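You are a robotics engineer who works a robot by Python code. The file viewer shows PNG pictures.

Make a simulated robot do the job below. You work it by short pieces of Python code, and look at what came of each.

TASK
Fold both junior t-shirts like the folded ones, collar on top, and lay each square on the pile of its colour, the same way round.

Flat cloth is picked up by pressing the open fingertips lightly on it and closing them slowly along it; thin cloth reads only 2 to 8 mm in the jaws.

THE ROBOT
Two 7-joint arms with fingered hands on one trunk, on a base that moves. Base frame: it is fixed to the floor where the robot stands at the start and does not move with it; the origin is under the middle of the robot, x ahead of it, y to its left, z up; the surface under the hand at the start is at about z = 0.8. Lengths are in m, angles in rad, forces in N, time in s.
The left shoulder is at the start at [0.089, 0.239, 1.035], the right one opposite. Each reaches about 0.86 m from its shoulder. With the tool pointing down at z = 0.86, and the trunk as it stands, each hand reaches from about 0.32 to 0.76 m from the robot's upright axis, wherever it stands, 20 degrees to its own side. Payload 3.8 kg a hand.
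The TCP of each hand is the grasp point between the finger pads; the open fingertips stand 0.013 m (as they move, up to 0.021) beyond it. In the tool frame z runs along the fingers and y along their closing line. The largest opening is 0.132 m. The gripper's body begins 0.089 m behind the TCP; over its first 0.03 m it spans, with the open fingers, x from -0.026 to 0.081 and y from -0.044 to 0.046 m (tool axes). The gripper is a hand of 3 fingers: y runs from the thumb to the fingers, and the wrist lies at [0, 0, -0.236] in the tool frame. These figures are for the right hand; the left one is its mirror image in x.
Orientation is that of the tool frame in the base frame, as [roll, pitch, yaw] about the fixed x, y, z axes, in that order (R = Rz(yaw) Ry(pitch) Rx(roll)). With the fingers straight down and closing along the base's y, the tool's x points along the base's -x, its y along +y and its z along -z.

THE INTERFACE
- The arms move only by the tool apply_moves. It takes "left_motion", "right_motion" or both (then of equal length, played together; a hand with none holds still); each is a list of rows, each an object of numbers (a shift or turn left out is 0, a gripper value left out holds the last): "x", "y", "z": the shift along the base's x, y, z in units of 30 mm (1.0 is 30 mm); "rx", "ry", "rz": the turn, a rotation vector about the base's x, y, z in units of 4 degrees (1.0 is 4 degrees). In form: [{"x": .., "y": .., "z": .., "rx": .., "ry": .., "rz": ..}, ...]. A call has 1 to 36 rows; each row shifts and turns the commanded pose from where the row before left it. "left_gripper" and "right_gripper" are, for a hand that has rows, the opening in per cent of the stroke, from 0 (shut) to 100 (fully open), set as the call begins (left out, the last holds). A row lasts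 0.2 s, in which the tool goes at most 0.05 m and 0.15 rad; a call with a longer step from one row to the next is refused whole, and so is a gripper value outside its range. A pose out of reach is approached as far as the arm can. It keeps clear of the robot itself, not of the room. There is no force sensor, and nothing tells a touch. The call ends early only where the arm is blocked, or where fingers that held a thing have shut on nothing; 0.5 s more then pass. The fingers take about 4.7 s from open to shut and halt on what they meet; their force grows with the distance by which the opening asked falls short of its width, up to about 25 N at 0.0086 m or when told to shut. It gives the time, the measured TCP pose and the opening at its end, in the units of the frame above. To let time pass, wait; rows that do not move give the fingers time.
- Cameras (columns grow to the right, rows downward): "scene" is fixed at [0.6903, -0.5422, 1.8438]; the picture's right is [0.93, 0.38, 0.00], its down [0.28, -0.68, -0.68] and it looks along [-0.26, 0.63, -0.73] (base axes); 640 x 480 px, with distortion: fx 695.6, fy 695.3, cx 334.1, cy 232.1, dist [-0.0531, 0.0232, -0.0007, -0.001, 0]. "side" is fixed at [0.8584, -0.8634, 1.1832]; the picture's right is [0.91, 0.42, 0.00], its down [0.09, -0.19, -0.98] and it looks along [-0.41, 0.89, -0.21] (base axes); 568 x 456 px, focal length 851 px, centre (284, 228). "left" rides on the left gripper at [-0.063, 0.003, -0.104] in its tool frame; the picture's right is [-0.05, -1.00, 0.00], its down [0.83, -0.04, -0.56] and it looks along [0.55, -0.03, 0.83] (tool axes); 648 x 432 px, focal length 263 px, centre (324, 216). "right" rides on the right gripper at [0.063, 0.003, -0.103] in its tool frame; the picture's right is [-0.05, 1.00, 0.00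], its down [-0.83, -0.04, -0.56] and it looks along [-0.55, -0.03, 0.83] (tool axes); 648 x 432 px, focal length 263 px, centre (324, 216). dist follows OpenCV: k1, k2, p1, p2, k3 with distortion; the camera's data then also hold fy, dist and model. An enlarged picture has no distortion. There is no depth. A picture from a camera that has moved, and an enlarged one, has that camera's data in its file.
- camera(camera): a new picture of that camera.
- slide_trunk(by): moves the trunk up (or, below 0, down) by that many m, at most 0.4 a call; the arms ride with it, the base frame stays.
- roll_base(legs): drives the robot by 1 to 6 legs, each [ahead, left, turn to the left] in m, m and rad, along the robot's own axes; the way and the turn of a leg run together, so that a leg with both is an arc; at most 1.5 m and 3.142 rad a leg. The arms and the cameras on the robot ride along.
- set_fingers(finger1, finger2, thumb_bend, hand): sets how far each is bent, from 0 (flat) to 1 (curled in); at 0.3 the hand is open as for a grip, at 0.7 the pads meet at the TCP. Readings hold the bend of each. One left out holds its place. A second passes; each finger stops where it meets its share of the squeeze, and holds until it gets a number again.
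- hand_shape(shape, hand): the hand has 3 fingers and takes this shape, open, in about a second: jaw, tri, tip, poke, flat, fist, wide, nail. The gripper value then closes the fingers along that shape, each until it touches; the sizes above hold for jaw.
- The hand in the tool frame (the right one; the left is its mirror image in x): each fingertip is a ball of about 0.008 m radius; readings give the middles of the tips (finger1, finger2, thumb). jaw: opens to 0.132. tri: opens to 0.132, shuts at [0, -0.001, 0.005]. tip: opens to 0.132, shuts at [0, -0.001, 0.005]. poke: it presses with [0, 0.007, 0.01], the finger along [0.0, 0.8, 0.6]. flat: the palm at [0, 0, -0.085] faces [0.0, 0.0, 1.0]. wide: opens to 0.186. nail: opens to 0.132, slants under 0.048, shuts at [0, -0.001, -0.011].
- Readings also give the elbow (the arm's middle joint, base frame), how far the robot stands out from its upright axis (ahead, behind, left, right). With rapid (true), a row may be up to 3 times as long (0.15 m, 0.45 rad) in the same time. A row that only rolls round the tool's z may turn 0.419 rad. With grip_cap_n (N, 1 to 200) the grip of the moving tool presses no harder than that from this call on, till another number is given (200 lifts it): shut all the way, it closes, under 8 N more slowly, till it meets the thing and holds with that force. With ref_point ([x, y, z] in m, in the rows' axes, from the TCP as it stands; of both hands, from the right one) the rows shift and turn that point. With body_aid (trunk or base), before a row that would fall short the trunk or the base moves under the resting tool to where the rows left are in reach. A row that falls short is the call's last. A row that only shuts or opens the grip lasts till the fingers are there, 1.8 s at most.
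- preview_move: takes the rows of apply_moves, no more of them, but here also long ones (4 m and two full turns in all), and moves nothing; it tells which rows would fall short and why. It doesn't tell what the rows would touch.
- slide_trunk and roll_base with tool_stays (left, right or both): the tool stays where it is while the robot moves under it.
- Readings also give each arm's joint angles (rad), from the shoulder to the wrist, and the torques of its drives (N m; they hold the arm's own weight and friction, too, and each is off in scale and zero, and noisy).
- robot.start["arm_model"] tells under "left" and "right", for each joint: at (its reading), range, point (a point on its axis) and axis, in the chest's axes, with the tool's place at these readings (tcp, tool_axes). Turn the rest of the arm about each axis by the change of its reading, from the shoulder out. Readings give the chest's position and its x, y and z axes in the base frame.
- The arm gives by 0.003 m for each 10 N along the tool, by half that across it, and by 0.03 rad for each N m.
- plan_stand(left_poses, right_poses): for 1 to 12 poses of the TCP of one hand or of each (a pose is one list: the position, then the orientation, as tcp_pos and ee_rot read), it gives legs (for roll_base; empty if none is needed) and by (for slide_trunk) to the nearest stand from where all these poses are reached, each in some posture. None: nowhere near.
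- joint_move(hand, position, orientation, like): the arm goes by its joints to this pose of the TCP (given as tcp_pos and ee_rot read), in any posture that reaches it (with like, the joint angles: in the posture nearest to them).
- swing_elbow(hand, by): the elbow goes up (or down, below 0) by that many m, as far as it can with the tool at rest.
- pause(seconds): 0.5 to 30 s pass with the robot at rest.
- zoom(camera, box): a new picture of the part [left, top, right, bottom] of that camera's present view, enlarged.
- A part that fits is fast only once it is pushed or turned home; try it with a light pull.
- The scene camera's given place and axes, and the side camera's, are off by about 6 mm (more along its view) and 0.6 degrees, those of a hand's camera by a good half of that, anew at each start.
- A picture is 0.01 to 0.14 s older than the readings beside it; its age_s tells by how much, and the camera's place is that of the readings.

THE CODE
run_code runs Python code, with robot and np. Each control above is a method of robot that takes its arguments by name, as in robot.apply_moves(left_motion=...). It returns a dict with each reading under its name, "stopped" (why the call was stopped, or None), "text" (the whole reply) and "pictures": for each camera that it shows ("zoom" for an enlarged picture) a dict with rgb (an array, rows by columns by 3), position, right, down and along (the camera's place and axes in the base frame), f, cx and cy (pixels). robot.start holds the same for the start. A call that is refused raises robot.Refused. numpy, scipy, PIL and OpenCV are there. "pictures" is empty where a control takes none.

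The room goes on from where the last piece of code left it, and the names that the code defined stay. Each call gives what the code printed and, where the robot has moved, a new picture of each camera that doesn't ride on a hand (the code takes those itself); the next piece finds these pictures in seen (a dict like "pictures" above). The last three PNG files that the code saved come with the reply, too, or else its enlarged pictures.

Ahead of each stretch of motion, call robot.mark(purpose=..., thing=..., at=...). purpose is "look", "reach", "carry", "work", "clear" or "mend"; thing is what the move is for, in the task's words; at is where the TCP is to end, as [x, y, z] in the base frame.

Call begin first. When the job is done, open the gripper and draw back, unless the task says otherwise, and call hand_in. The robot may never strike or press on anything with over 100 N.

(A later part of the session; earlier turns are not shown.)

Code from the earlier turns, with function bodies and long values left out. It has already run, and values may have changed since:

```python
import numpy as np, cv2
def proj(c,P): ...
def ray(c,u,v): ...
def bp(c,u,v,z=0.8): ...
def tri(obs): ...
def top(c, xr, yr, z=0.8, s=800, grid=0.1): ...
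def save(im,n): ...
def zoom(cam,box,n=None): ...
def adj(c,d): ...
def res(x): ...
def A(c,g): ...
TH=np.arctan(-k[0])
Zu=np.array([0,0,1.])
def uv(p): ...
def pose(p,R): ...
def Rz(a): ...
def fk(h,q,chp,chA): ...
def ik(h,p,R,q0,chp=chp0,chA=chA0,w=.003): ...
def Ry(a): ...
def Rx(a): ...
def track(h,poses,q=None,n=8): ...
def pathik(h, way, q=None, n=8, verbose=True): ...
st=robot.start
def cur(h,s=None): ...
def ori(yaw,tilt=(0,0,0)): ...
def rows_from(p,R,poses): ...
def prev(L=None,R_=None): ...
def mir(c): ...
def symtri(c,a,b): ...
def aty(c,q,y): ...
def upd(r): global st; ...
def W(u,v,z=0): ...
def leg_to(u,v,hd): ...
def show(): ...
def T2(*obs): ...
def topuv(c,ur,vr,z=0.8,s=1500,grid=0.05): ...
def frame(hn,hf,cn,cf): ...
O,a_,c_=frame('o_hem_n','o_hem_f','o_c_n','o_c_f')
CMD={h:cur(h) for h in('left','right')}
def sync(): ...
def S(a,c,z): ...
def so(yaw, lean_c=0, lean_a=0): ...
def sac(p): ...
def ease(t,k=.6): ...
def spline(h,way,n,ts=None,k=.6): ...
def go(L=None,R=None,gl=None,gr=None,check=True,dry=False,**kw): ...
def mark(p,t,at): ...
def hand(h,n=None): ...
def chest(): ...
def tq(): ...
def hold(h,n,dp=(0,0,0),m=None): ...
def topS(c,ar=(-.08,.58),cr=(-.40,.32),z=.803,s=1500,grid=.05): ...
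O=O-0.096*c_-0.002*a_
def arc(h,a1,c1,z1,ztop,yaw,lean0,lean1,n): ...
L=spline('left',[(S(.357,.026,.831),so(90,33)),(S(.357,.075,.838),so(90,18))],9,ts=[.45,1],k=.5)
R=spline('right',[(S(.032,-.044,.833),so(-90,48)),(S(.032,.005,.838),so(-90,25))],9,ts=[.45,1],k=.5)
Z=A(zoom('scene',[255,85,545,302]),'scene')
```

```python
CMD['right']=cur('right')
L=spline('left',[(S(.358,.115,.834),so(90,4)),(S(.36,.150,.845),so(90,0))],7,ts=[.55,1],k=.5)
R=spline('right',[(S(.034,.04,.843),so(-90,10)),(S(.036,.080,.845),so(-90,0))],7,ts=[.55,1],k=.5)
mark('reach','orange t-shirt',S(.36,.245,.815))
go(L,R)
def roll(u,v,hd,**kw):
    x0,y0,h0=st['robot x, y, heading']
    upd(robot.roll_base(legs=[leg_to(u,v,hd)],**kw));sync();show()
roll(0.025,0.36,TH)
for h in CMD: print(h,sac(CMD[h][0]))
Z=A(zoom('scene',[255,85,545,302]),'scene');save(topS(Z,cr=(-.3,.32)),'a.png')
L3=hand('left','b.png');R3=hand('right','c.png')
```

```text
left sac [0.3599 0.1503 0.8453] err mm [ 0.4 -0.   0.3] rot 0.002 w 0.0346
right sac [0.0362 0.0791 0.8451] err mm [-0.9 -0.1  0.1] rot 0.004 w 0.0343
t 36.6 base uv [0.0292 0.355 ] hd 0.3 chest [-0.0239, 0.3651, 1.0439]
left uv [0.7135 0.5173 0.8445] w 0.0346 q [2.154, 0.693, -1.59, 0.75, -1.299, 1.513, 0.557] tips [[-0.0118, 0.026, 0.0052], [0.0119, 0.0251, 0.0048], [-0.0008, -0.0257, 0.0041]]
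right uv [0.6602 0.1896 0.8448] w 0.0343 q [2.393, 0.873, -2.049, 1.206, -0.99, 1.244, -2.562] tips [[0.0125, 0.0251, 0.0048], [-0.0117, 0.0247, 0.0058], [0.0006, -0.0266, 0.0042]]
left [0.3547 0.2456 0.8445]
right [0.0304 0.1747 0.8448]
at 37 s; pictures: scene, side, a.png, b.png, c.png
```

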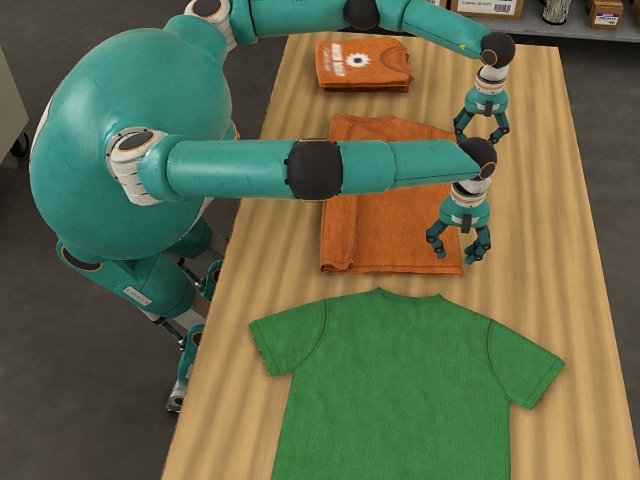

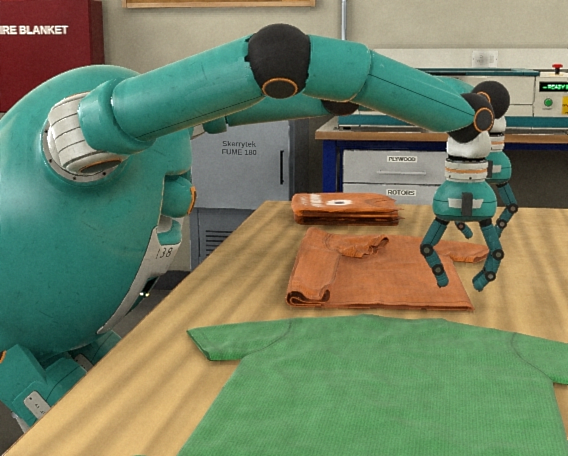

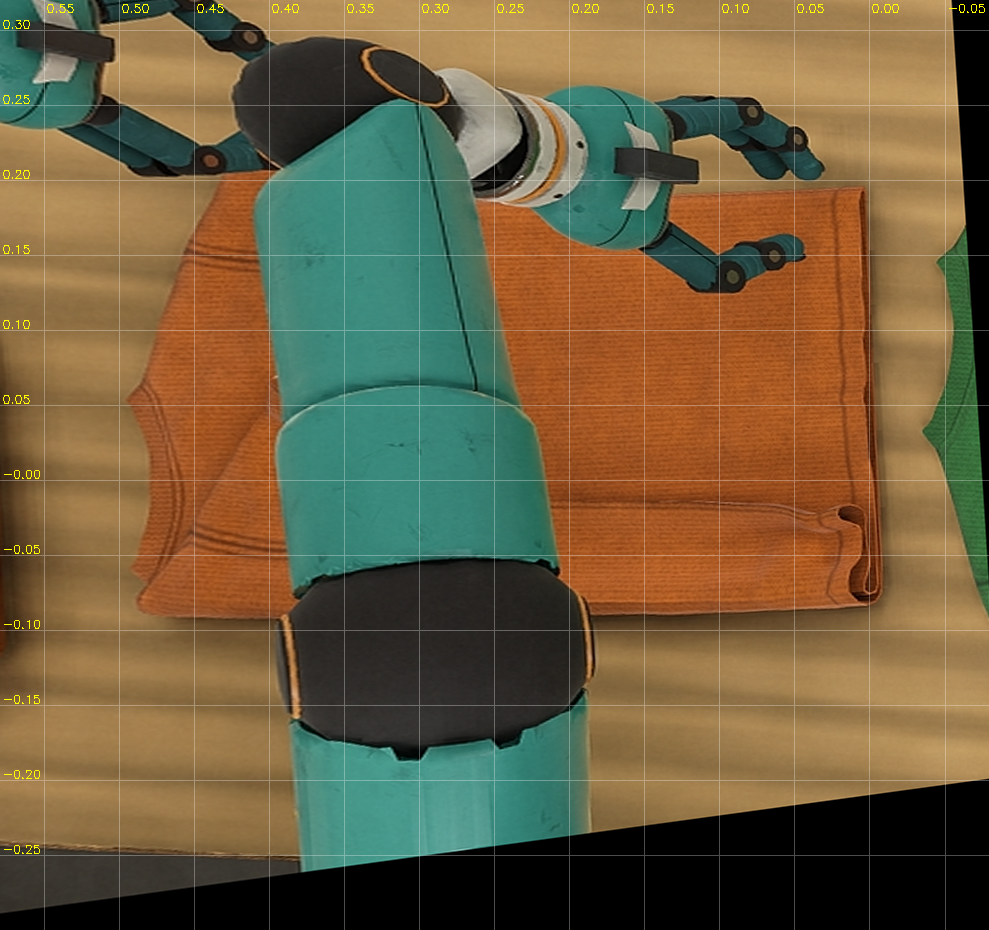

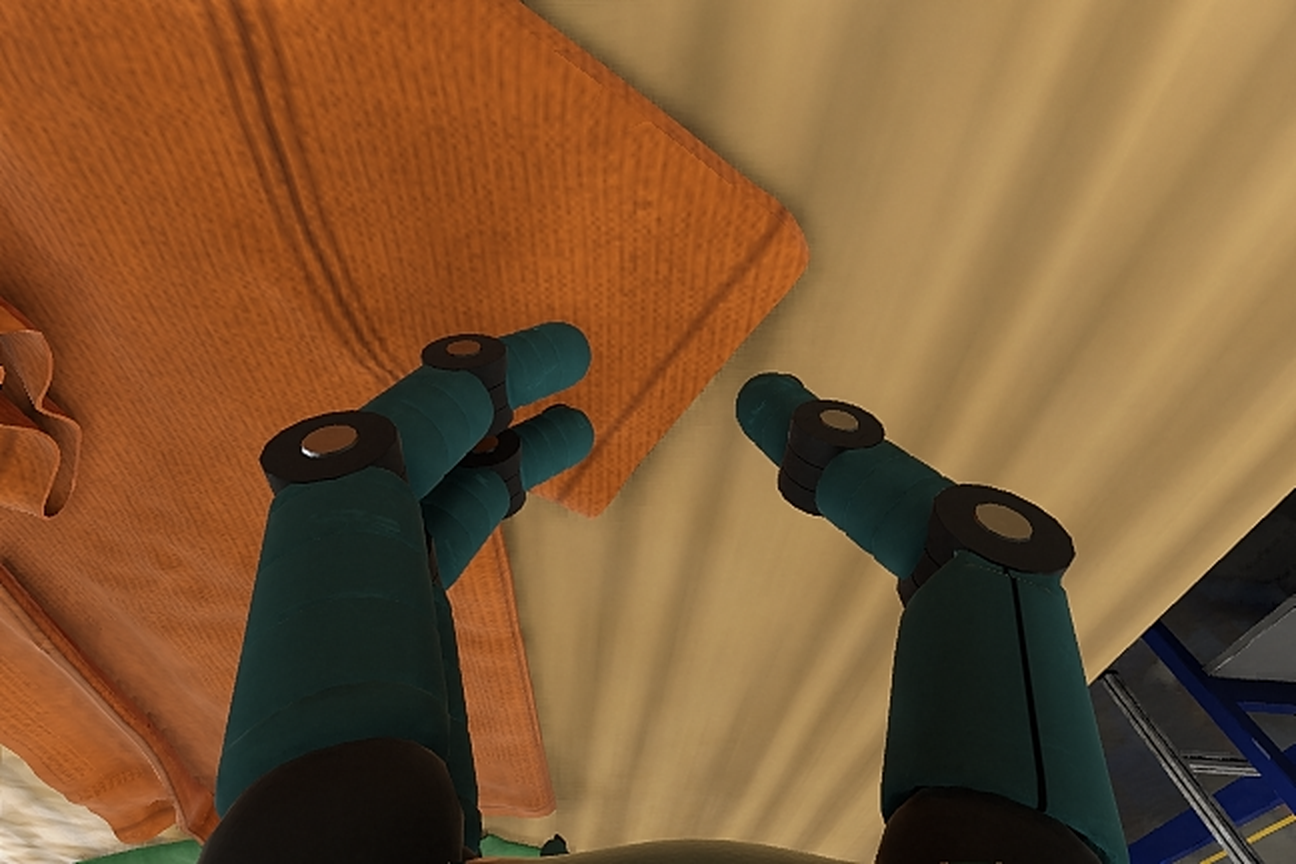

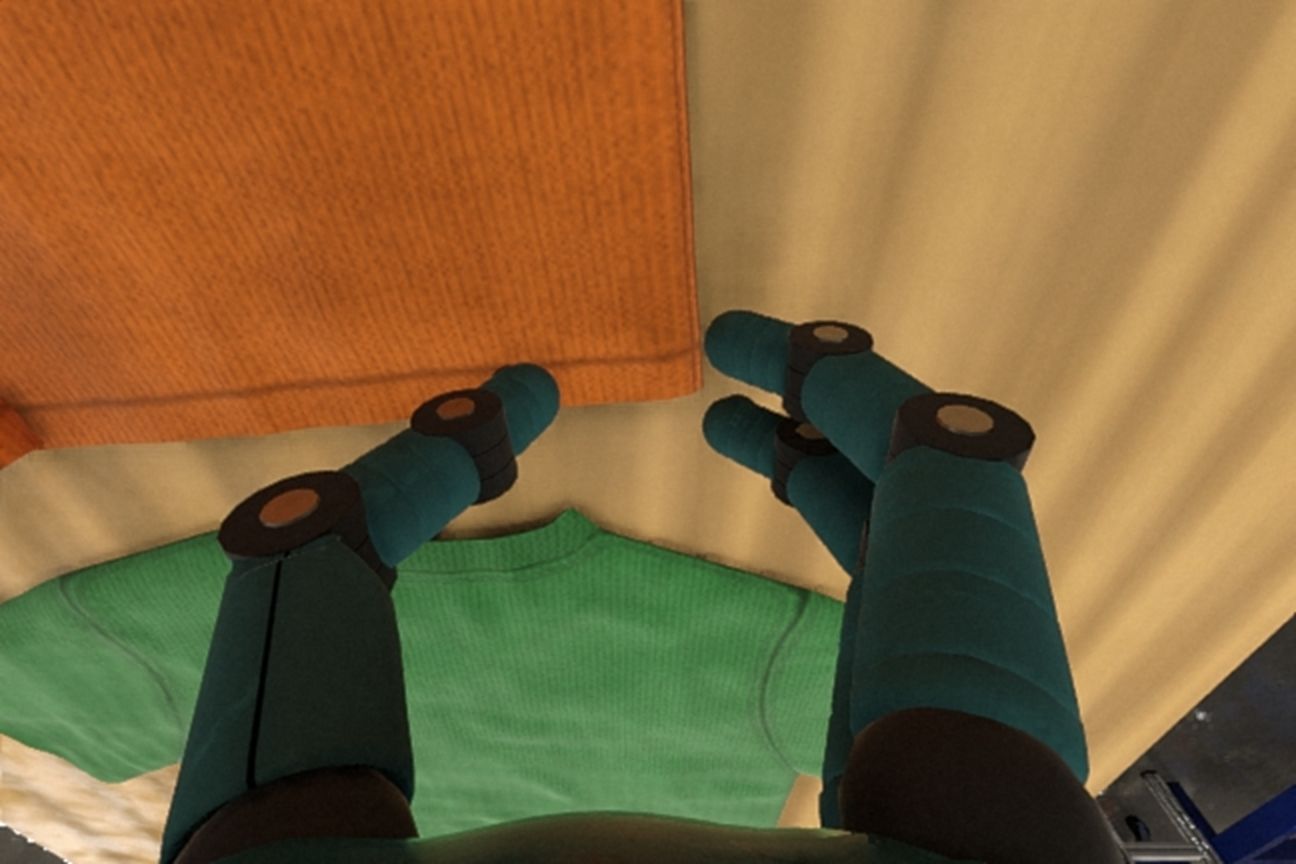

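```python
for n,c,q in [('st',L3,(809,258)),('sb',L3,(596,518)),('hem',L3,(555,812)),('hem',R3,(703,390)),('edge',R3,(685,2))]:
    print(n,sac(bp(c,q[0]/2,q[1]/2,.801)))
zoom('side',[270,210,420,320],'a.png')
save(topS(L3,cr=(-.15,.32)),'b.png')
```

```text
st [0.3799 0.2891 0.801 ]
sb [0.2803 0.2302 0.801 ]
hem [0.0238 0.2032 0.801 ]
hem [0.0113 0.192  0.801 ]
edge [0.1074 0.1879 0.801 ]
at 37 s; pictures: a.png, b.png
```

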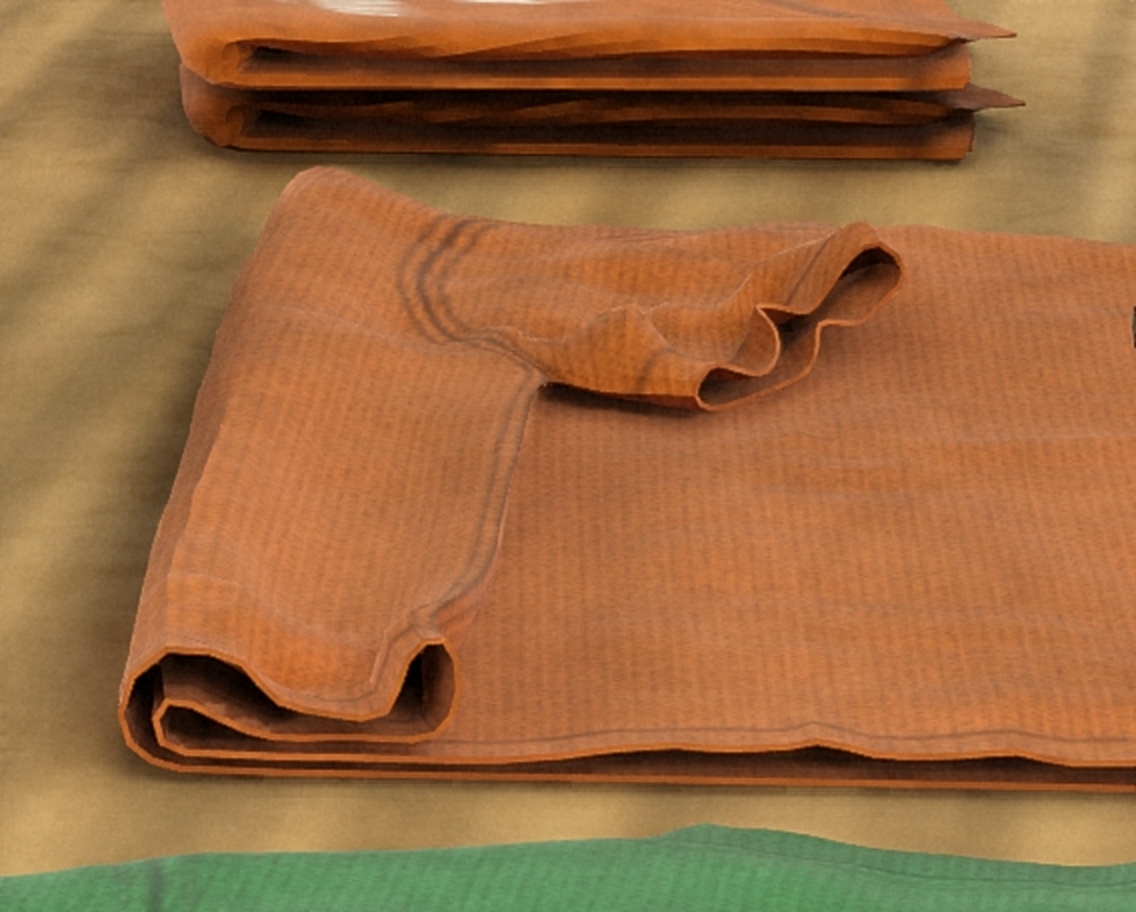

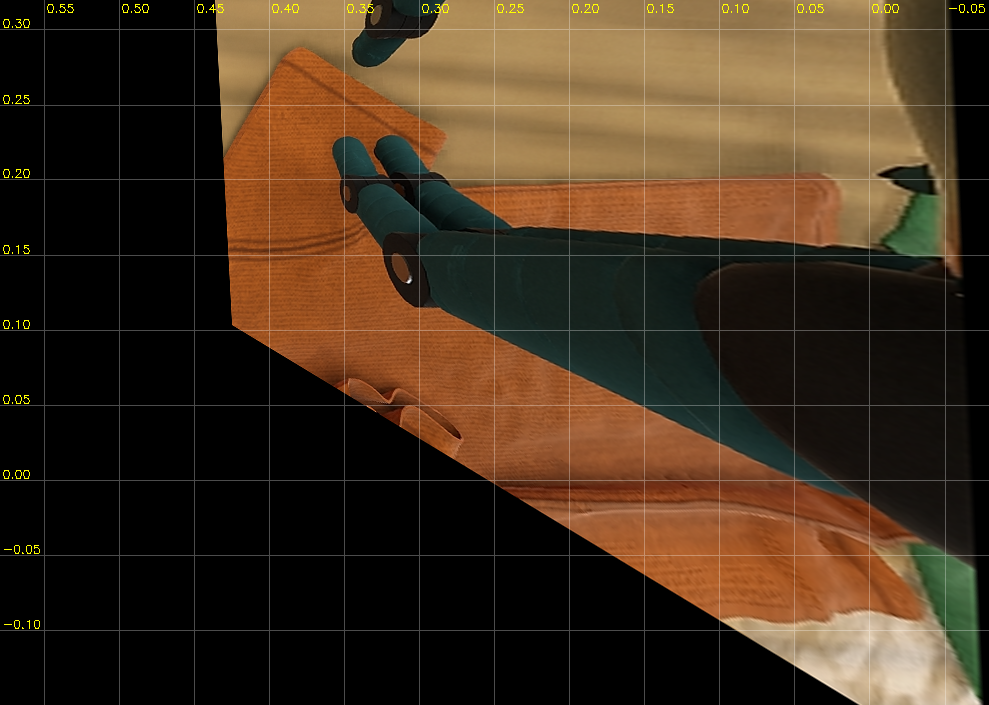

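```python
GL=(.358,.2595);GR=(.038,.1765)
mark('reach','orange t-shirt',S(*GL,.8125))
go(spline('left',[(S(GL[0],GL[1]-.002,.83),so(90)),(S(*GL,.8125),so(90))],5,k=1),spline('right',[(S(*GR,.83),so(-90)),(S(*GR,.8148),so(-90))],5,k=1));tq()
hand('left','b.png');hand('right','c.png');
```

```text
left sac [0.3582 0.2588 0.8136] err mm [-0.7 -0.   1.1] rot 0.004 w 0.0346
right sac [0.0379 0.1763 0.8173] err mm [-0.2 -0.2  2.5] rot 0.005 w 0.0344
  tq [18.94, 5.87, 2.76, -1.15, -0.02, -0.14, -0.16] [15.68, 2.26, 3.98, -3.21, 0.01, -0.25, 0.05]
  tips [[-0.0124, 0.0244, 0.0055], [0.0119, 0.0251, 0.0048], [-0.0008, -0.0257, 0.0041]] [[0.0125, 0.0251, 0.0048], [-0.0117, 0.0247, 0.0058], [0.0006, -0.0266, 0.0042]]
at 38 s; pictures: scene, side, b.png, c.png
```

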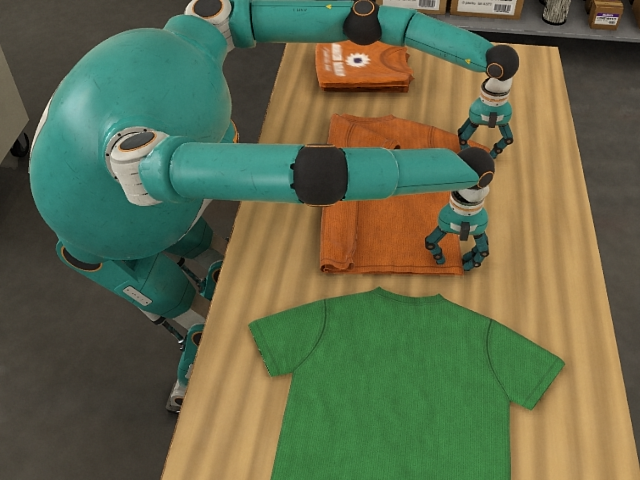

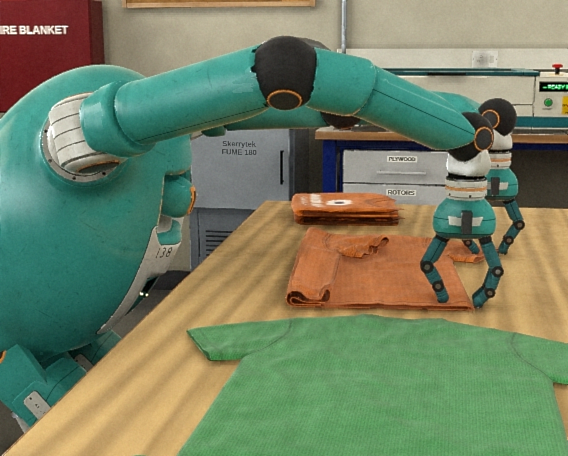

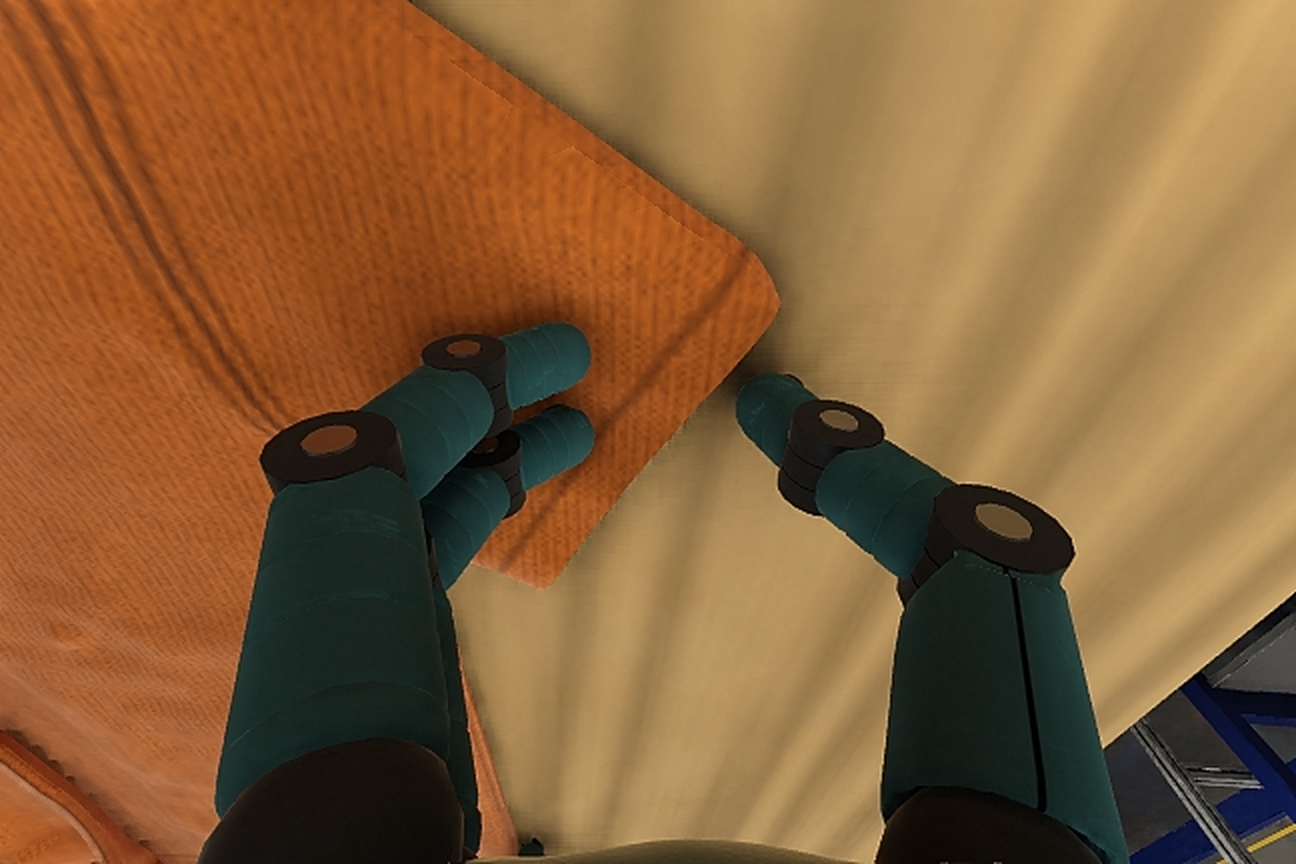

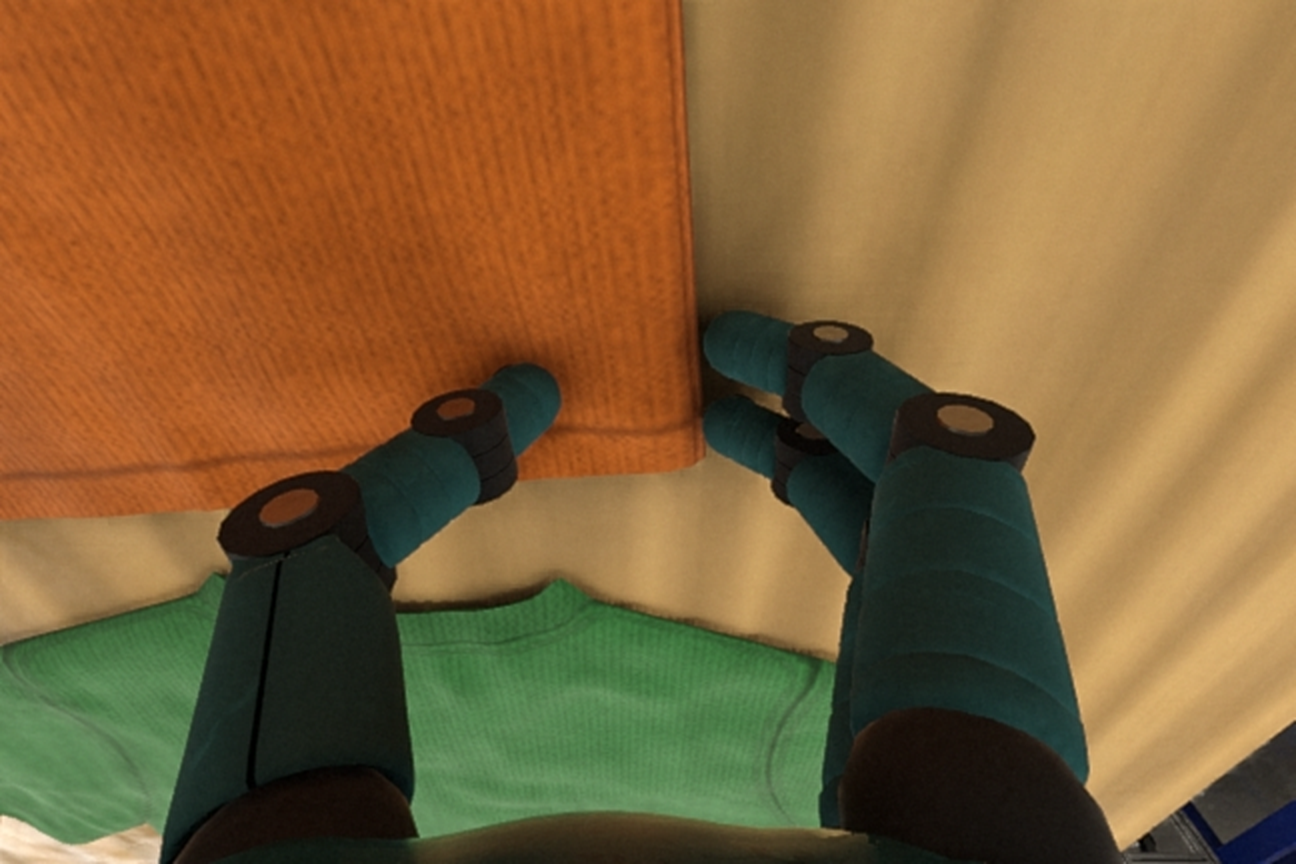

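```python
def closing(h,d,dz,n=8,m=6):
    p,R=CMD[h];return [(p+d*min(1,(i+1)/m)+Zu*dz,R) for i in range(n)]
mark('work','orange t-shirt',S(GL[0],GL[1]-.014,.812))
go(closing('left',-.014*c_,-.0012),closing('right',-.014*c_,0),0,0);tq()
zoom('side',[400,200,540,320],'a.png');hand('left','b.png');hand('right','c.png');
```

```text
left sac [0.3576 0.2457 0.8145] err mm [ 0.4 -0.3  3.2] rot 0.004 w 0.0
right sac [0.0388 0.1622 0.8184] err mm [-0.5  0.6  3.6] rot 0.004 w 0.0
  tq [16.24, 4.92, 2.82, -1.36, -0.11, -0.27, -0.21] [13.99, 2.49, 3.14, -2.5, -0.02, -0.36, 0.12]
  tips [[-0.0129, 0.0064, 0.0058], [0.0122, 0.0056, 0.0057], [0.0001, -0.0055, 0.0051]] [[0.0117, 0.0051, 0.0058], [-0.0129, 0.0051, 0.006], [-0.0006, -0.0085, 0.0052]]
at 40 s; pictures: scene, side, a.png, b.png, c.png
```

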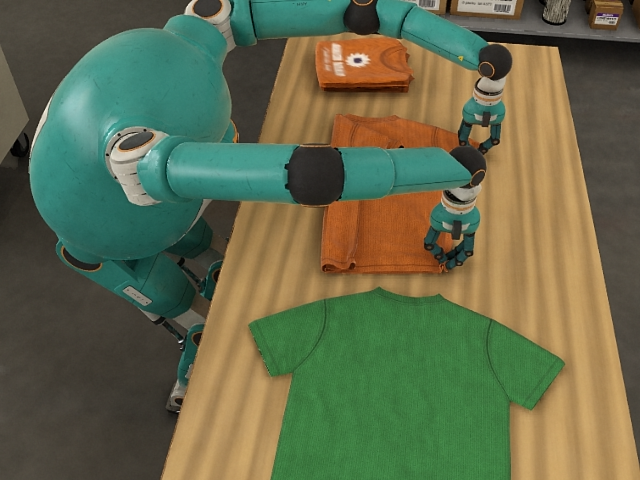

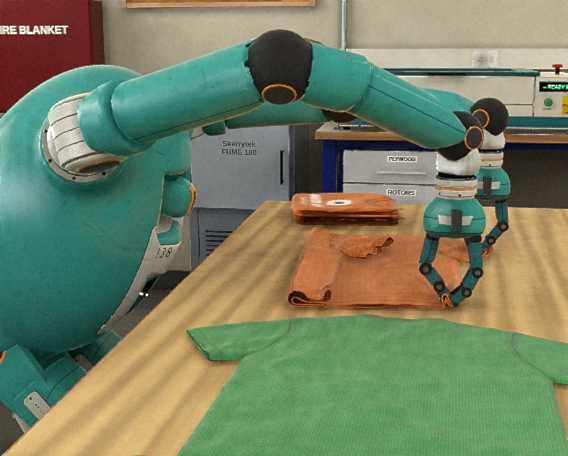

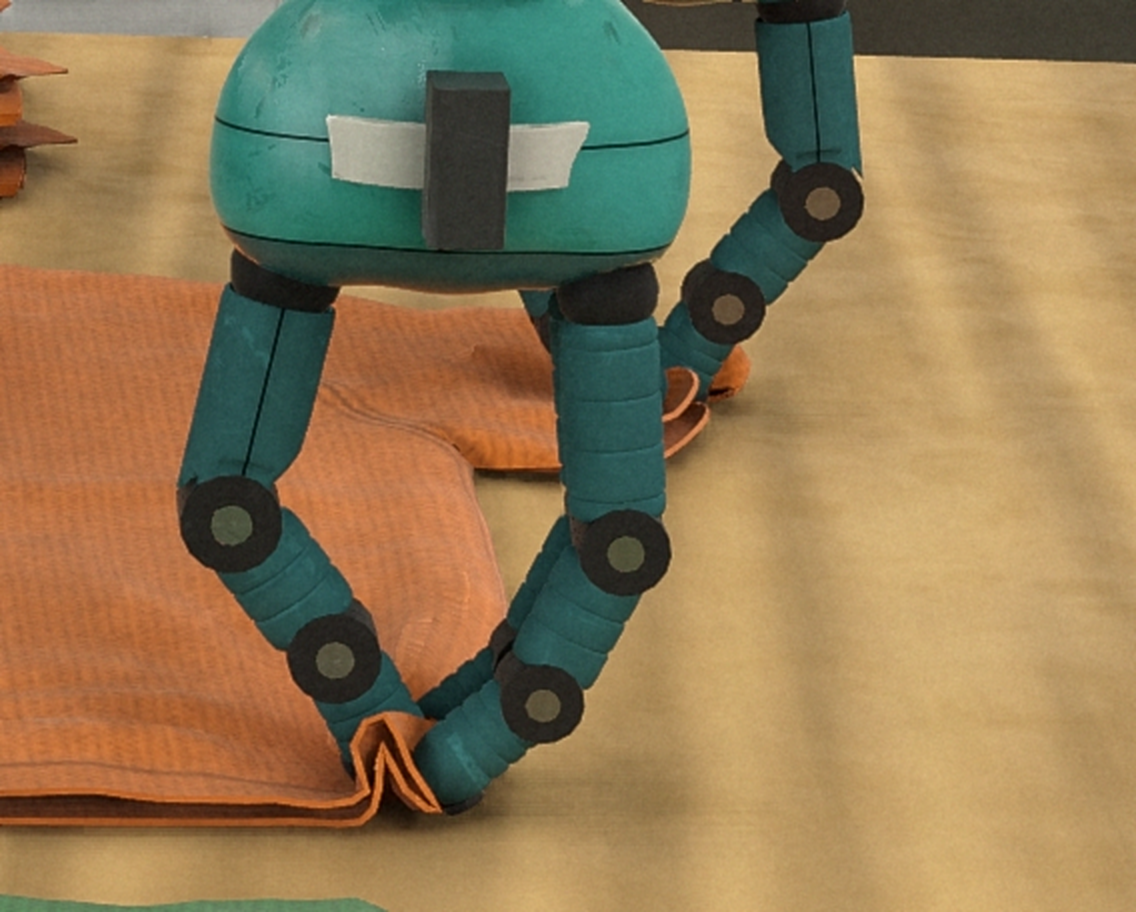

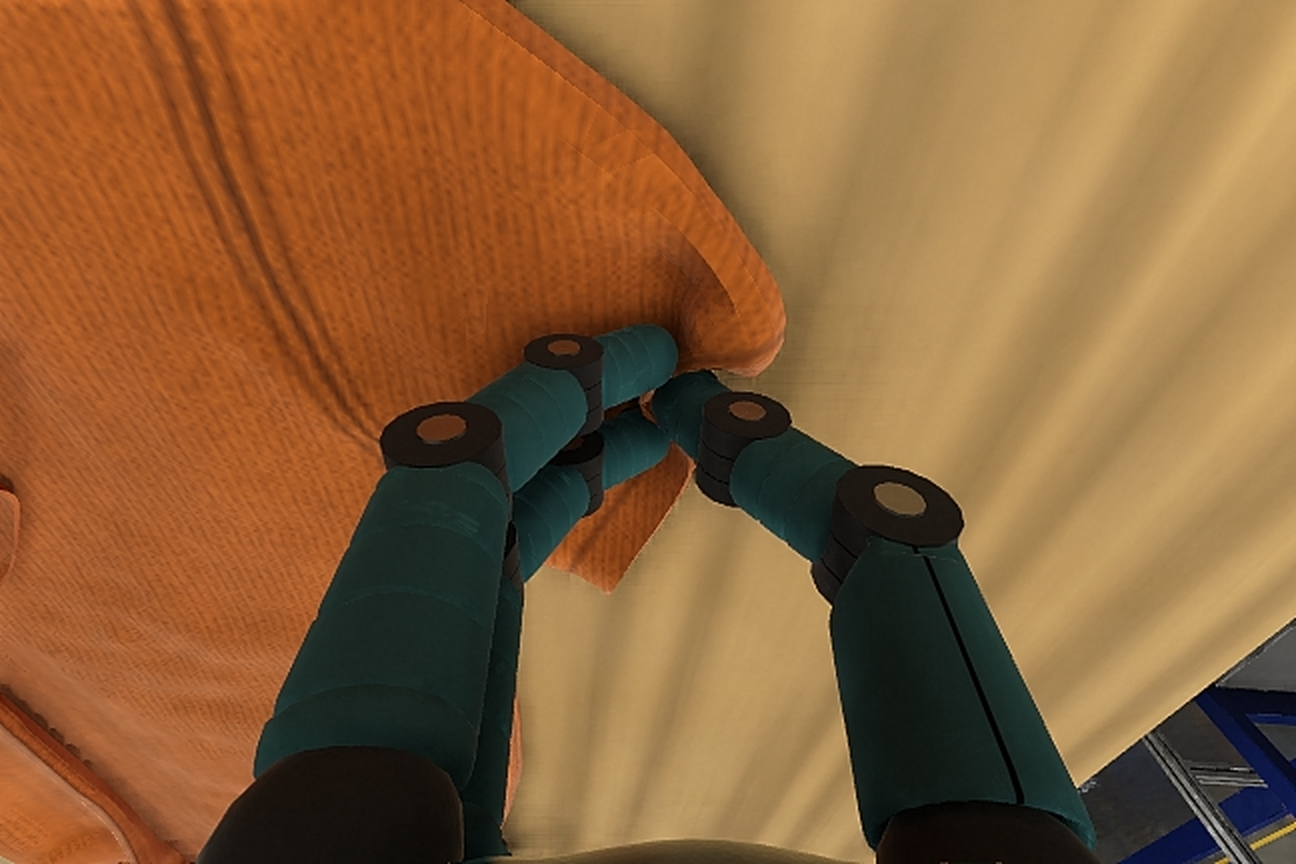

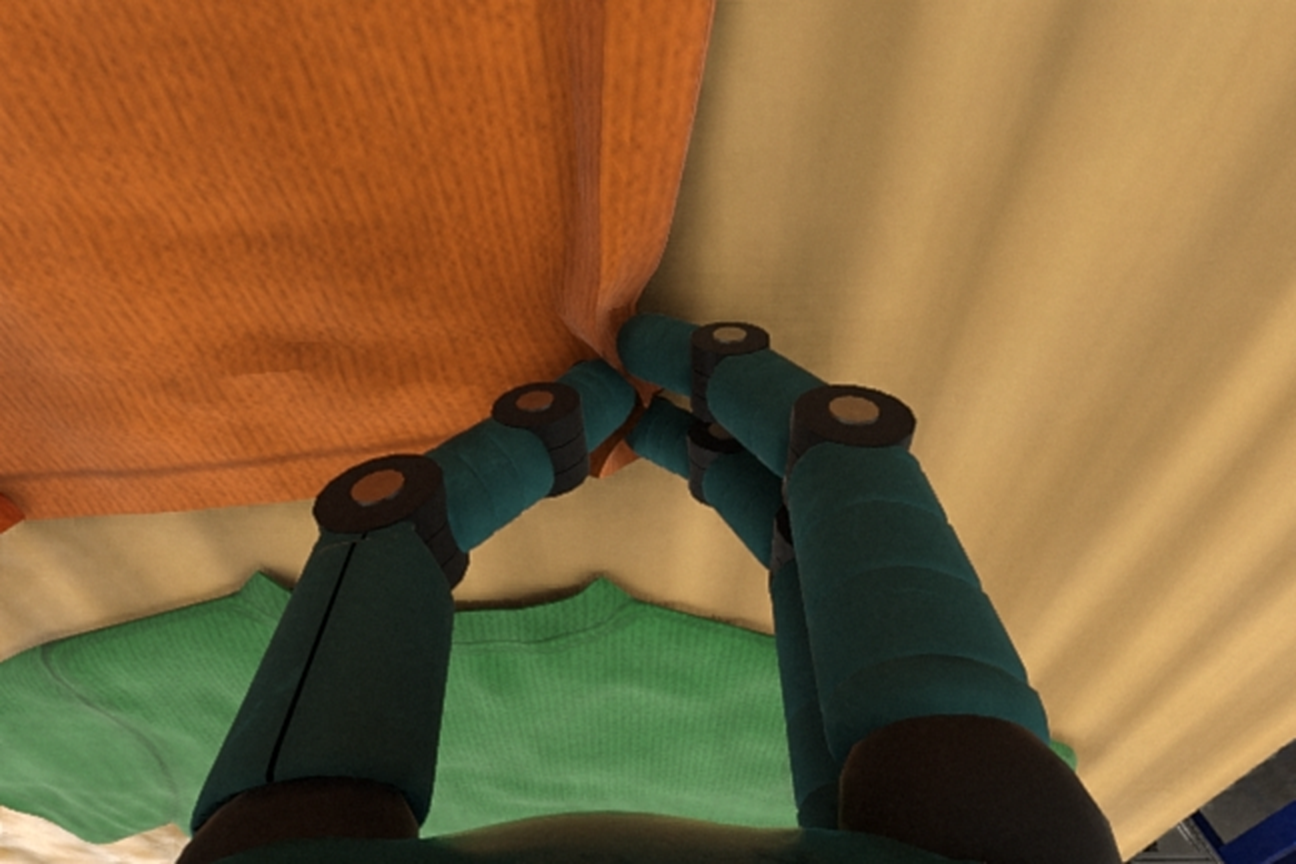

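```python
ts=[.25,.5,.75,1]
L=spline('left',[(S(.357,.198,.892),so(90,-6)),(S(.356,.122,.937),so(90,-14)),(S(.354,.056,.886),so(90,-26)),(S(.353,-.004,.838),so(90,-36))],20,ts=ts,k=.6)
R=spline('right',[(S(.038,.148,.843),so(-90,-10)),(S(.037,.120,.862),so(-90,-24)),(S(.036,.090,.848),so(-90,-39)),(S(.035,.061,.832),so(-90,-52))],20,ts=ts,k=.6)
mark('work','orange t-shirt',L[-1][0])
go(L,R)
Z=A(zoom('scene',[255,85,545,302]),'scene');save(topS(Z,cr=(-.2,.25)),'a.png')
zoom('side',[260,190,480,350],'b.png');hand('left','c.png');
```

```text
PREVIEW left hand would fall short: row 18, 19, 20 (row 18: joint 4 at its end (1 is at the shoulder); short by 0.003 m and 0.0 rad; the last pose is in reach with the trunk moved by -0.05 m; with body_aid the robot looks for a place from which the rows are in reach)
left fingertips at the last pose, as now bent (base frame): [[0.31, 0.618, 0.831], [0.317, 0.596, 0.831], [0.321, 0.609, 0.837]]
right fingertips at the last pose, as now bent (base frame): [[0.48, 0.34, 0.832], [0.487, 0.317, 0.832], [0.475, 0.326, 0.823]]
at 40 s; pictures: scene, side, a.png, b.png, c.png
```

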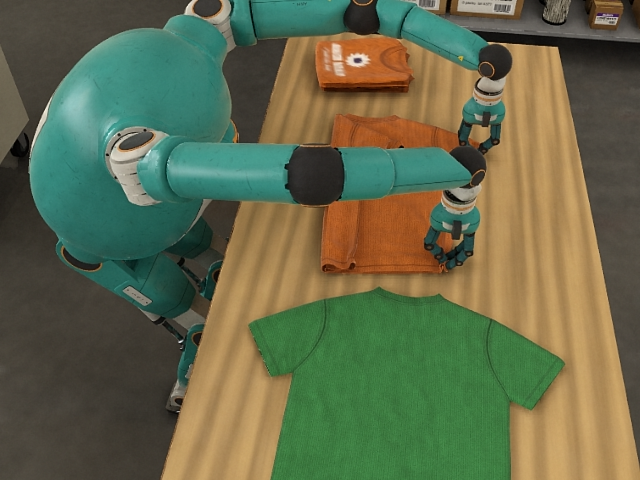

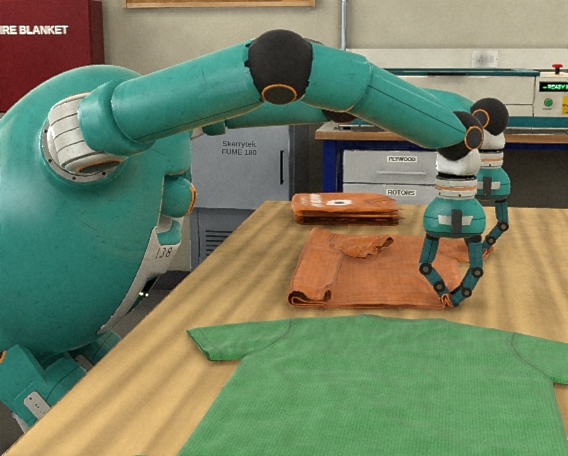

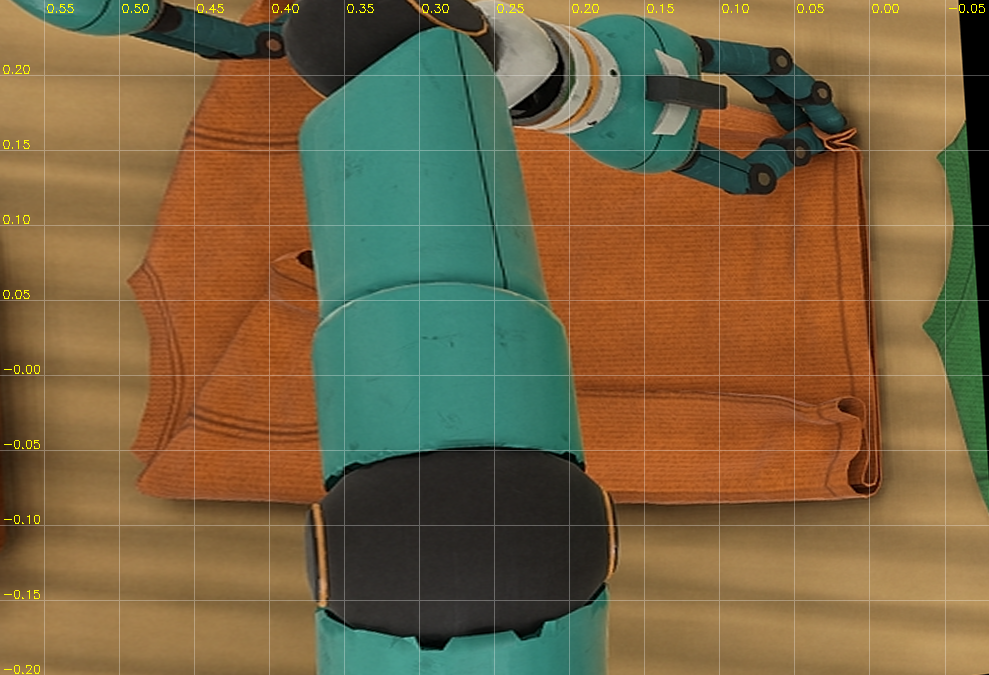

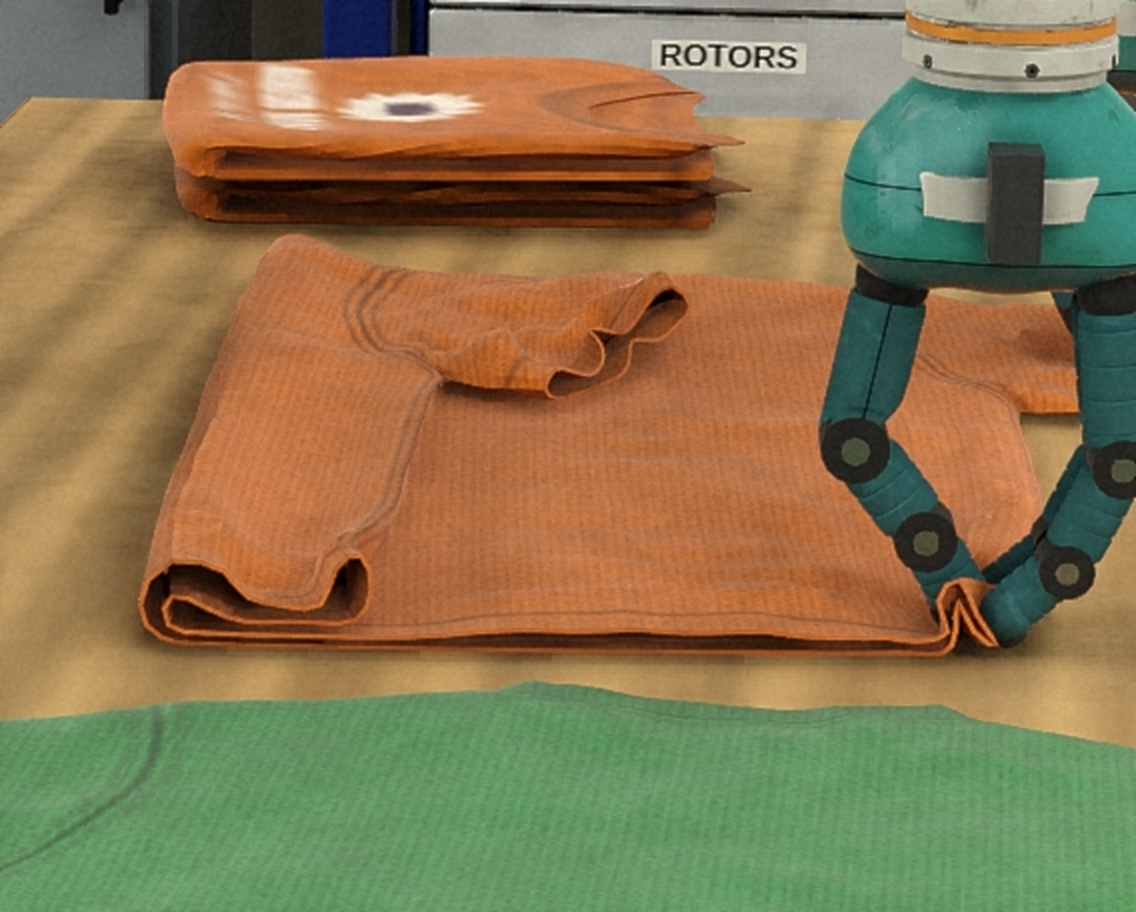

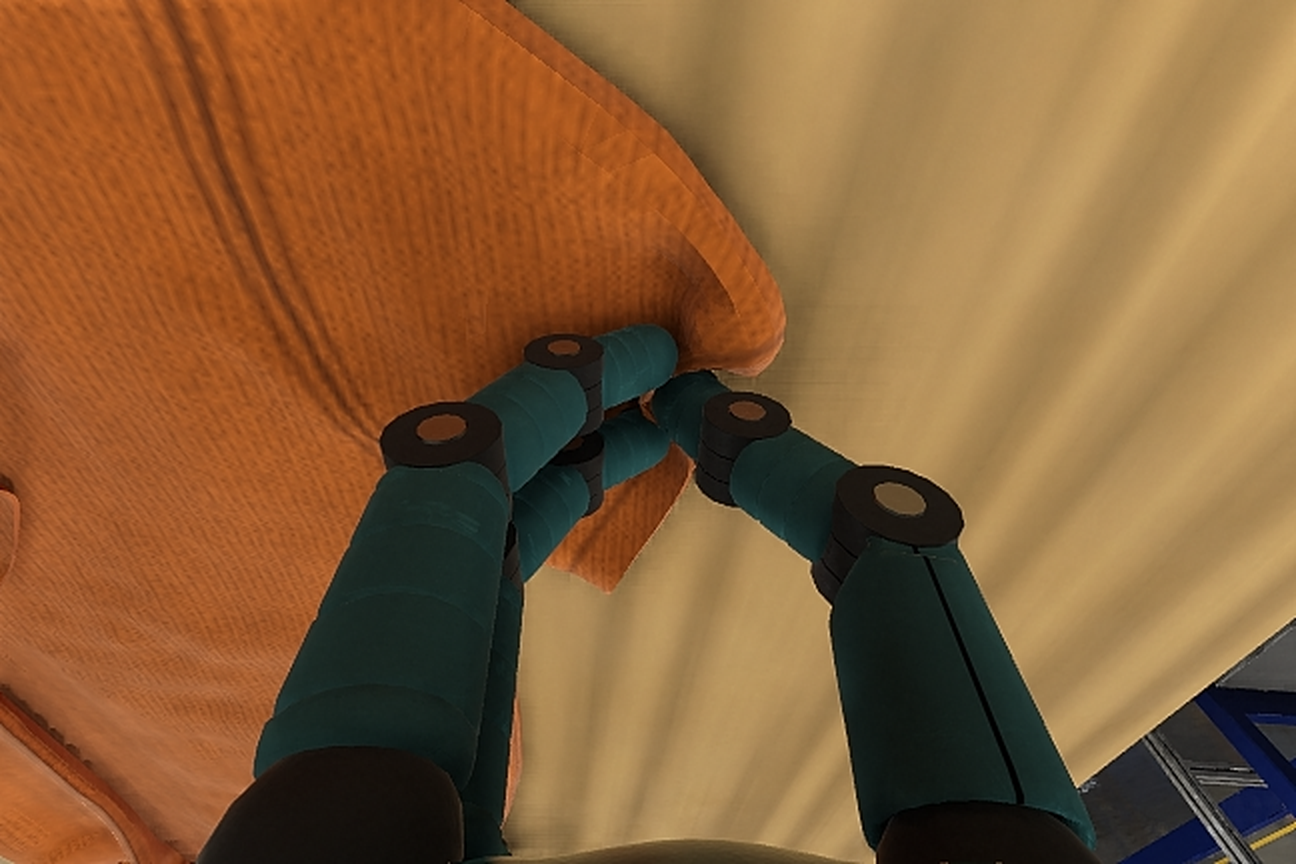

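```python
L=spline('left',[(S(.357,.200,.892),so(90,-6)),(S(.356,.124,.937),so(90,-13)),(S(.354,.058,.886),so(90,-21)),(S(.353,0.0,.838),so(90,-28))],20,ts=ts,k=.6)
mark('work','orange t-shirt',L[-1][0])
if go(L,R):
    Z=A(zoom('scene',[255,85,545,302]),'scene');save(topS(Z,cr=(-.2,.25)),'a.png')
    zoom('side',[260,190,480,350],'b.png');hand('left','c.png');
```

```text
left sac [ 3.526e-01 -8.000e-04  8.387e-01] err mm [-0.6 -0.7  0.7] rot 0.005 w 0.0
right sac [0.0353 0.0612 0.8324] err mm [0.1 0.3 0.4] rot 0.002 w 0.0
at 45 s; pictures: scene, side, a.png, b.png, c.png
```

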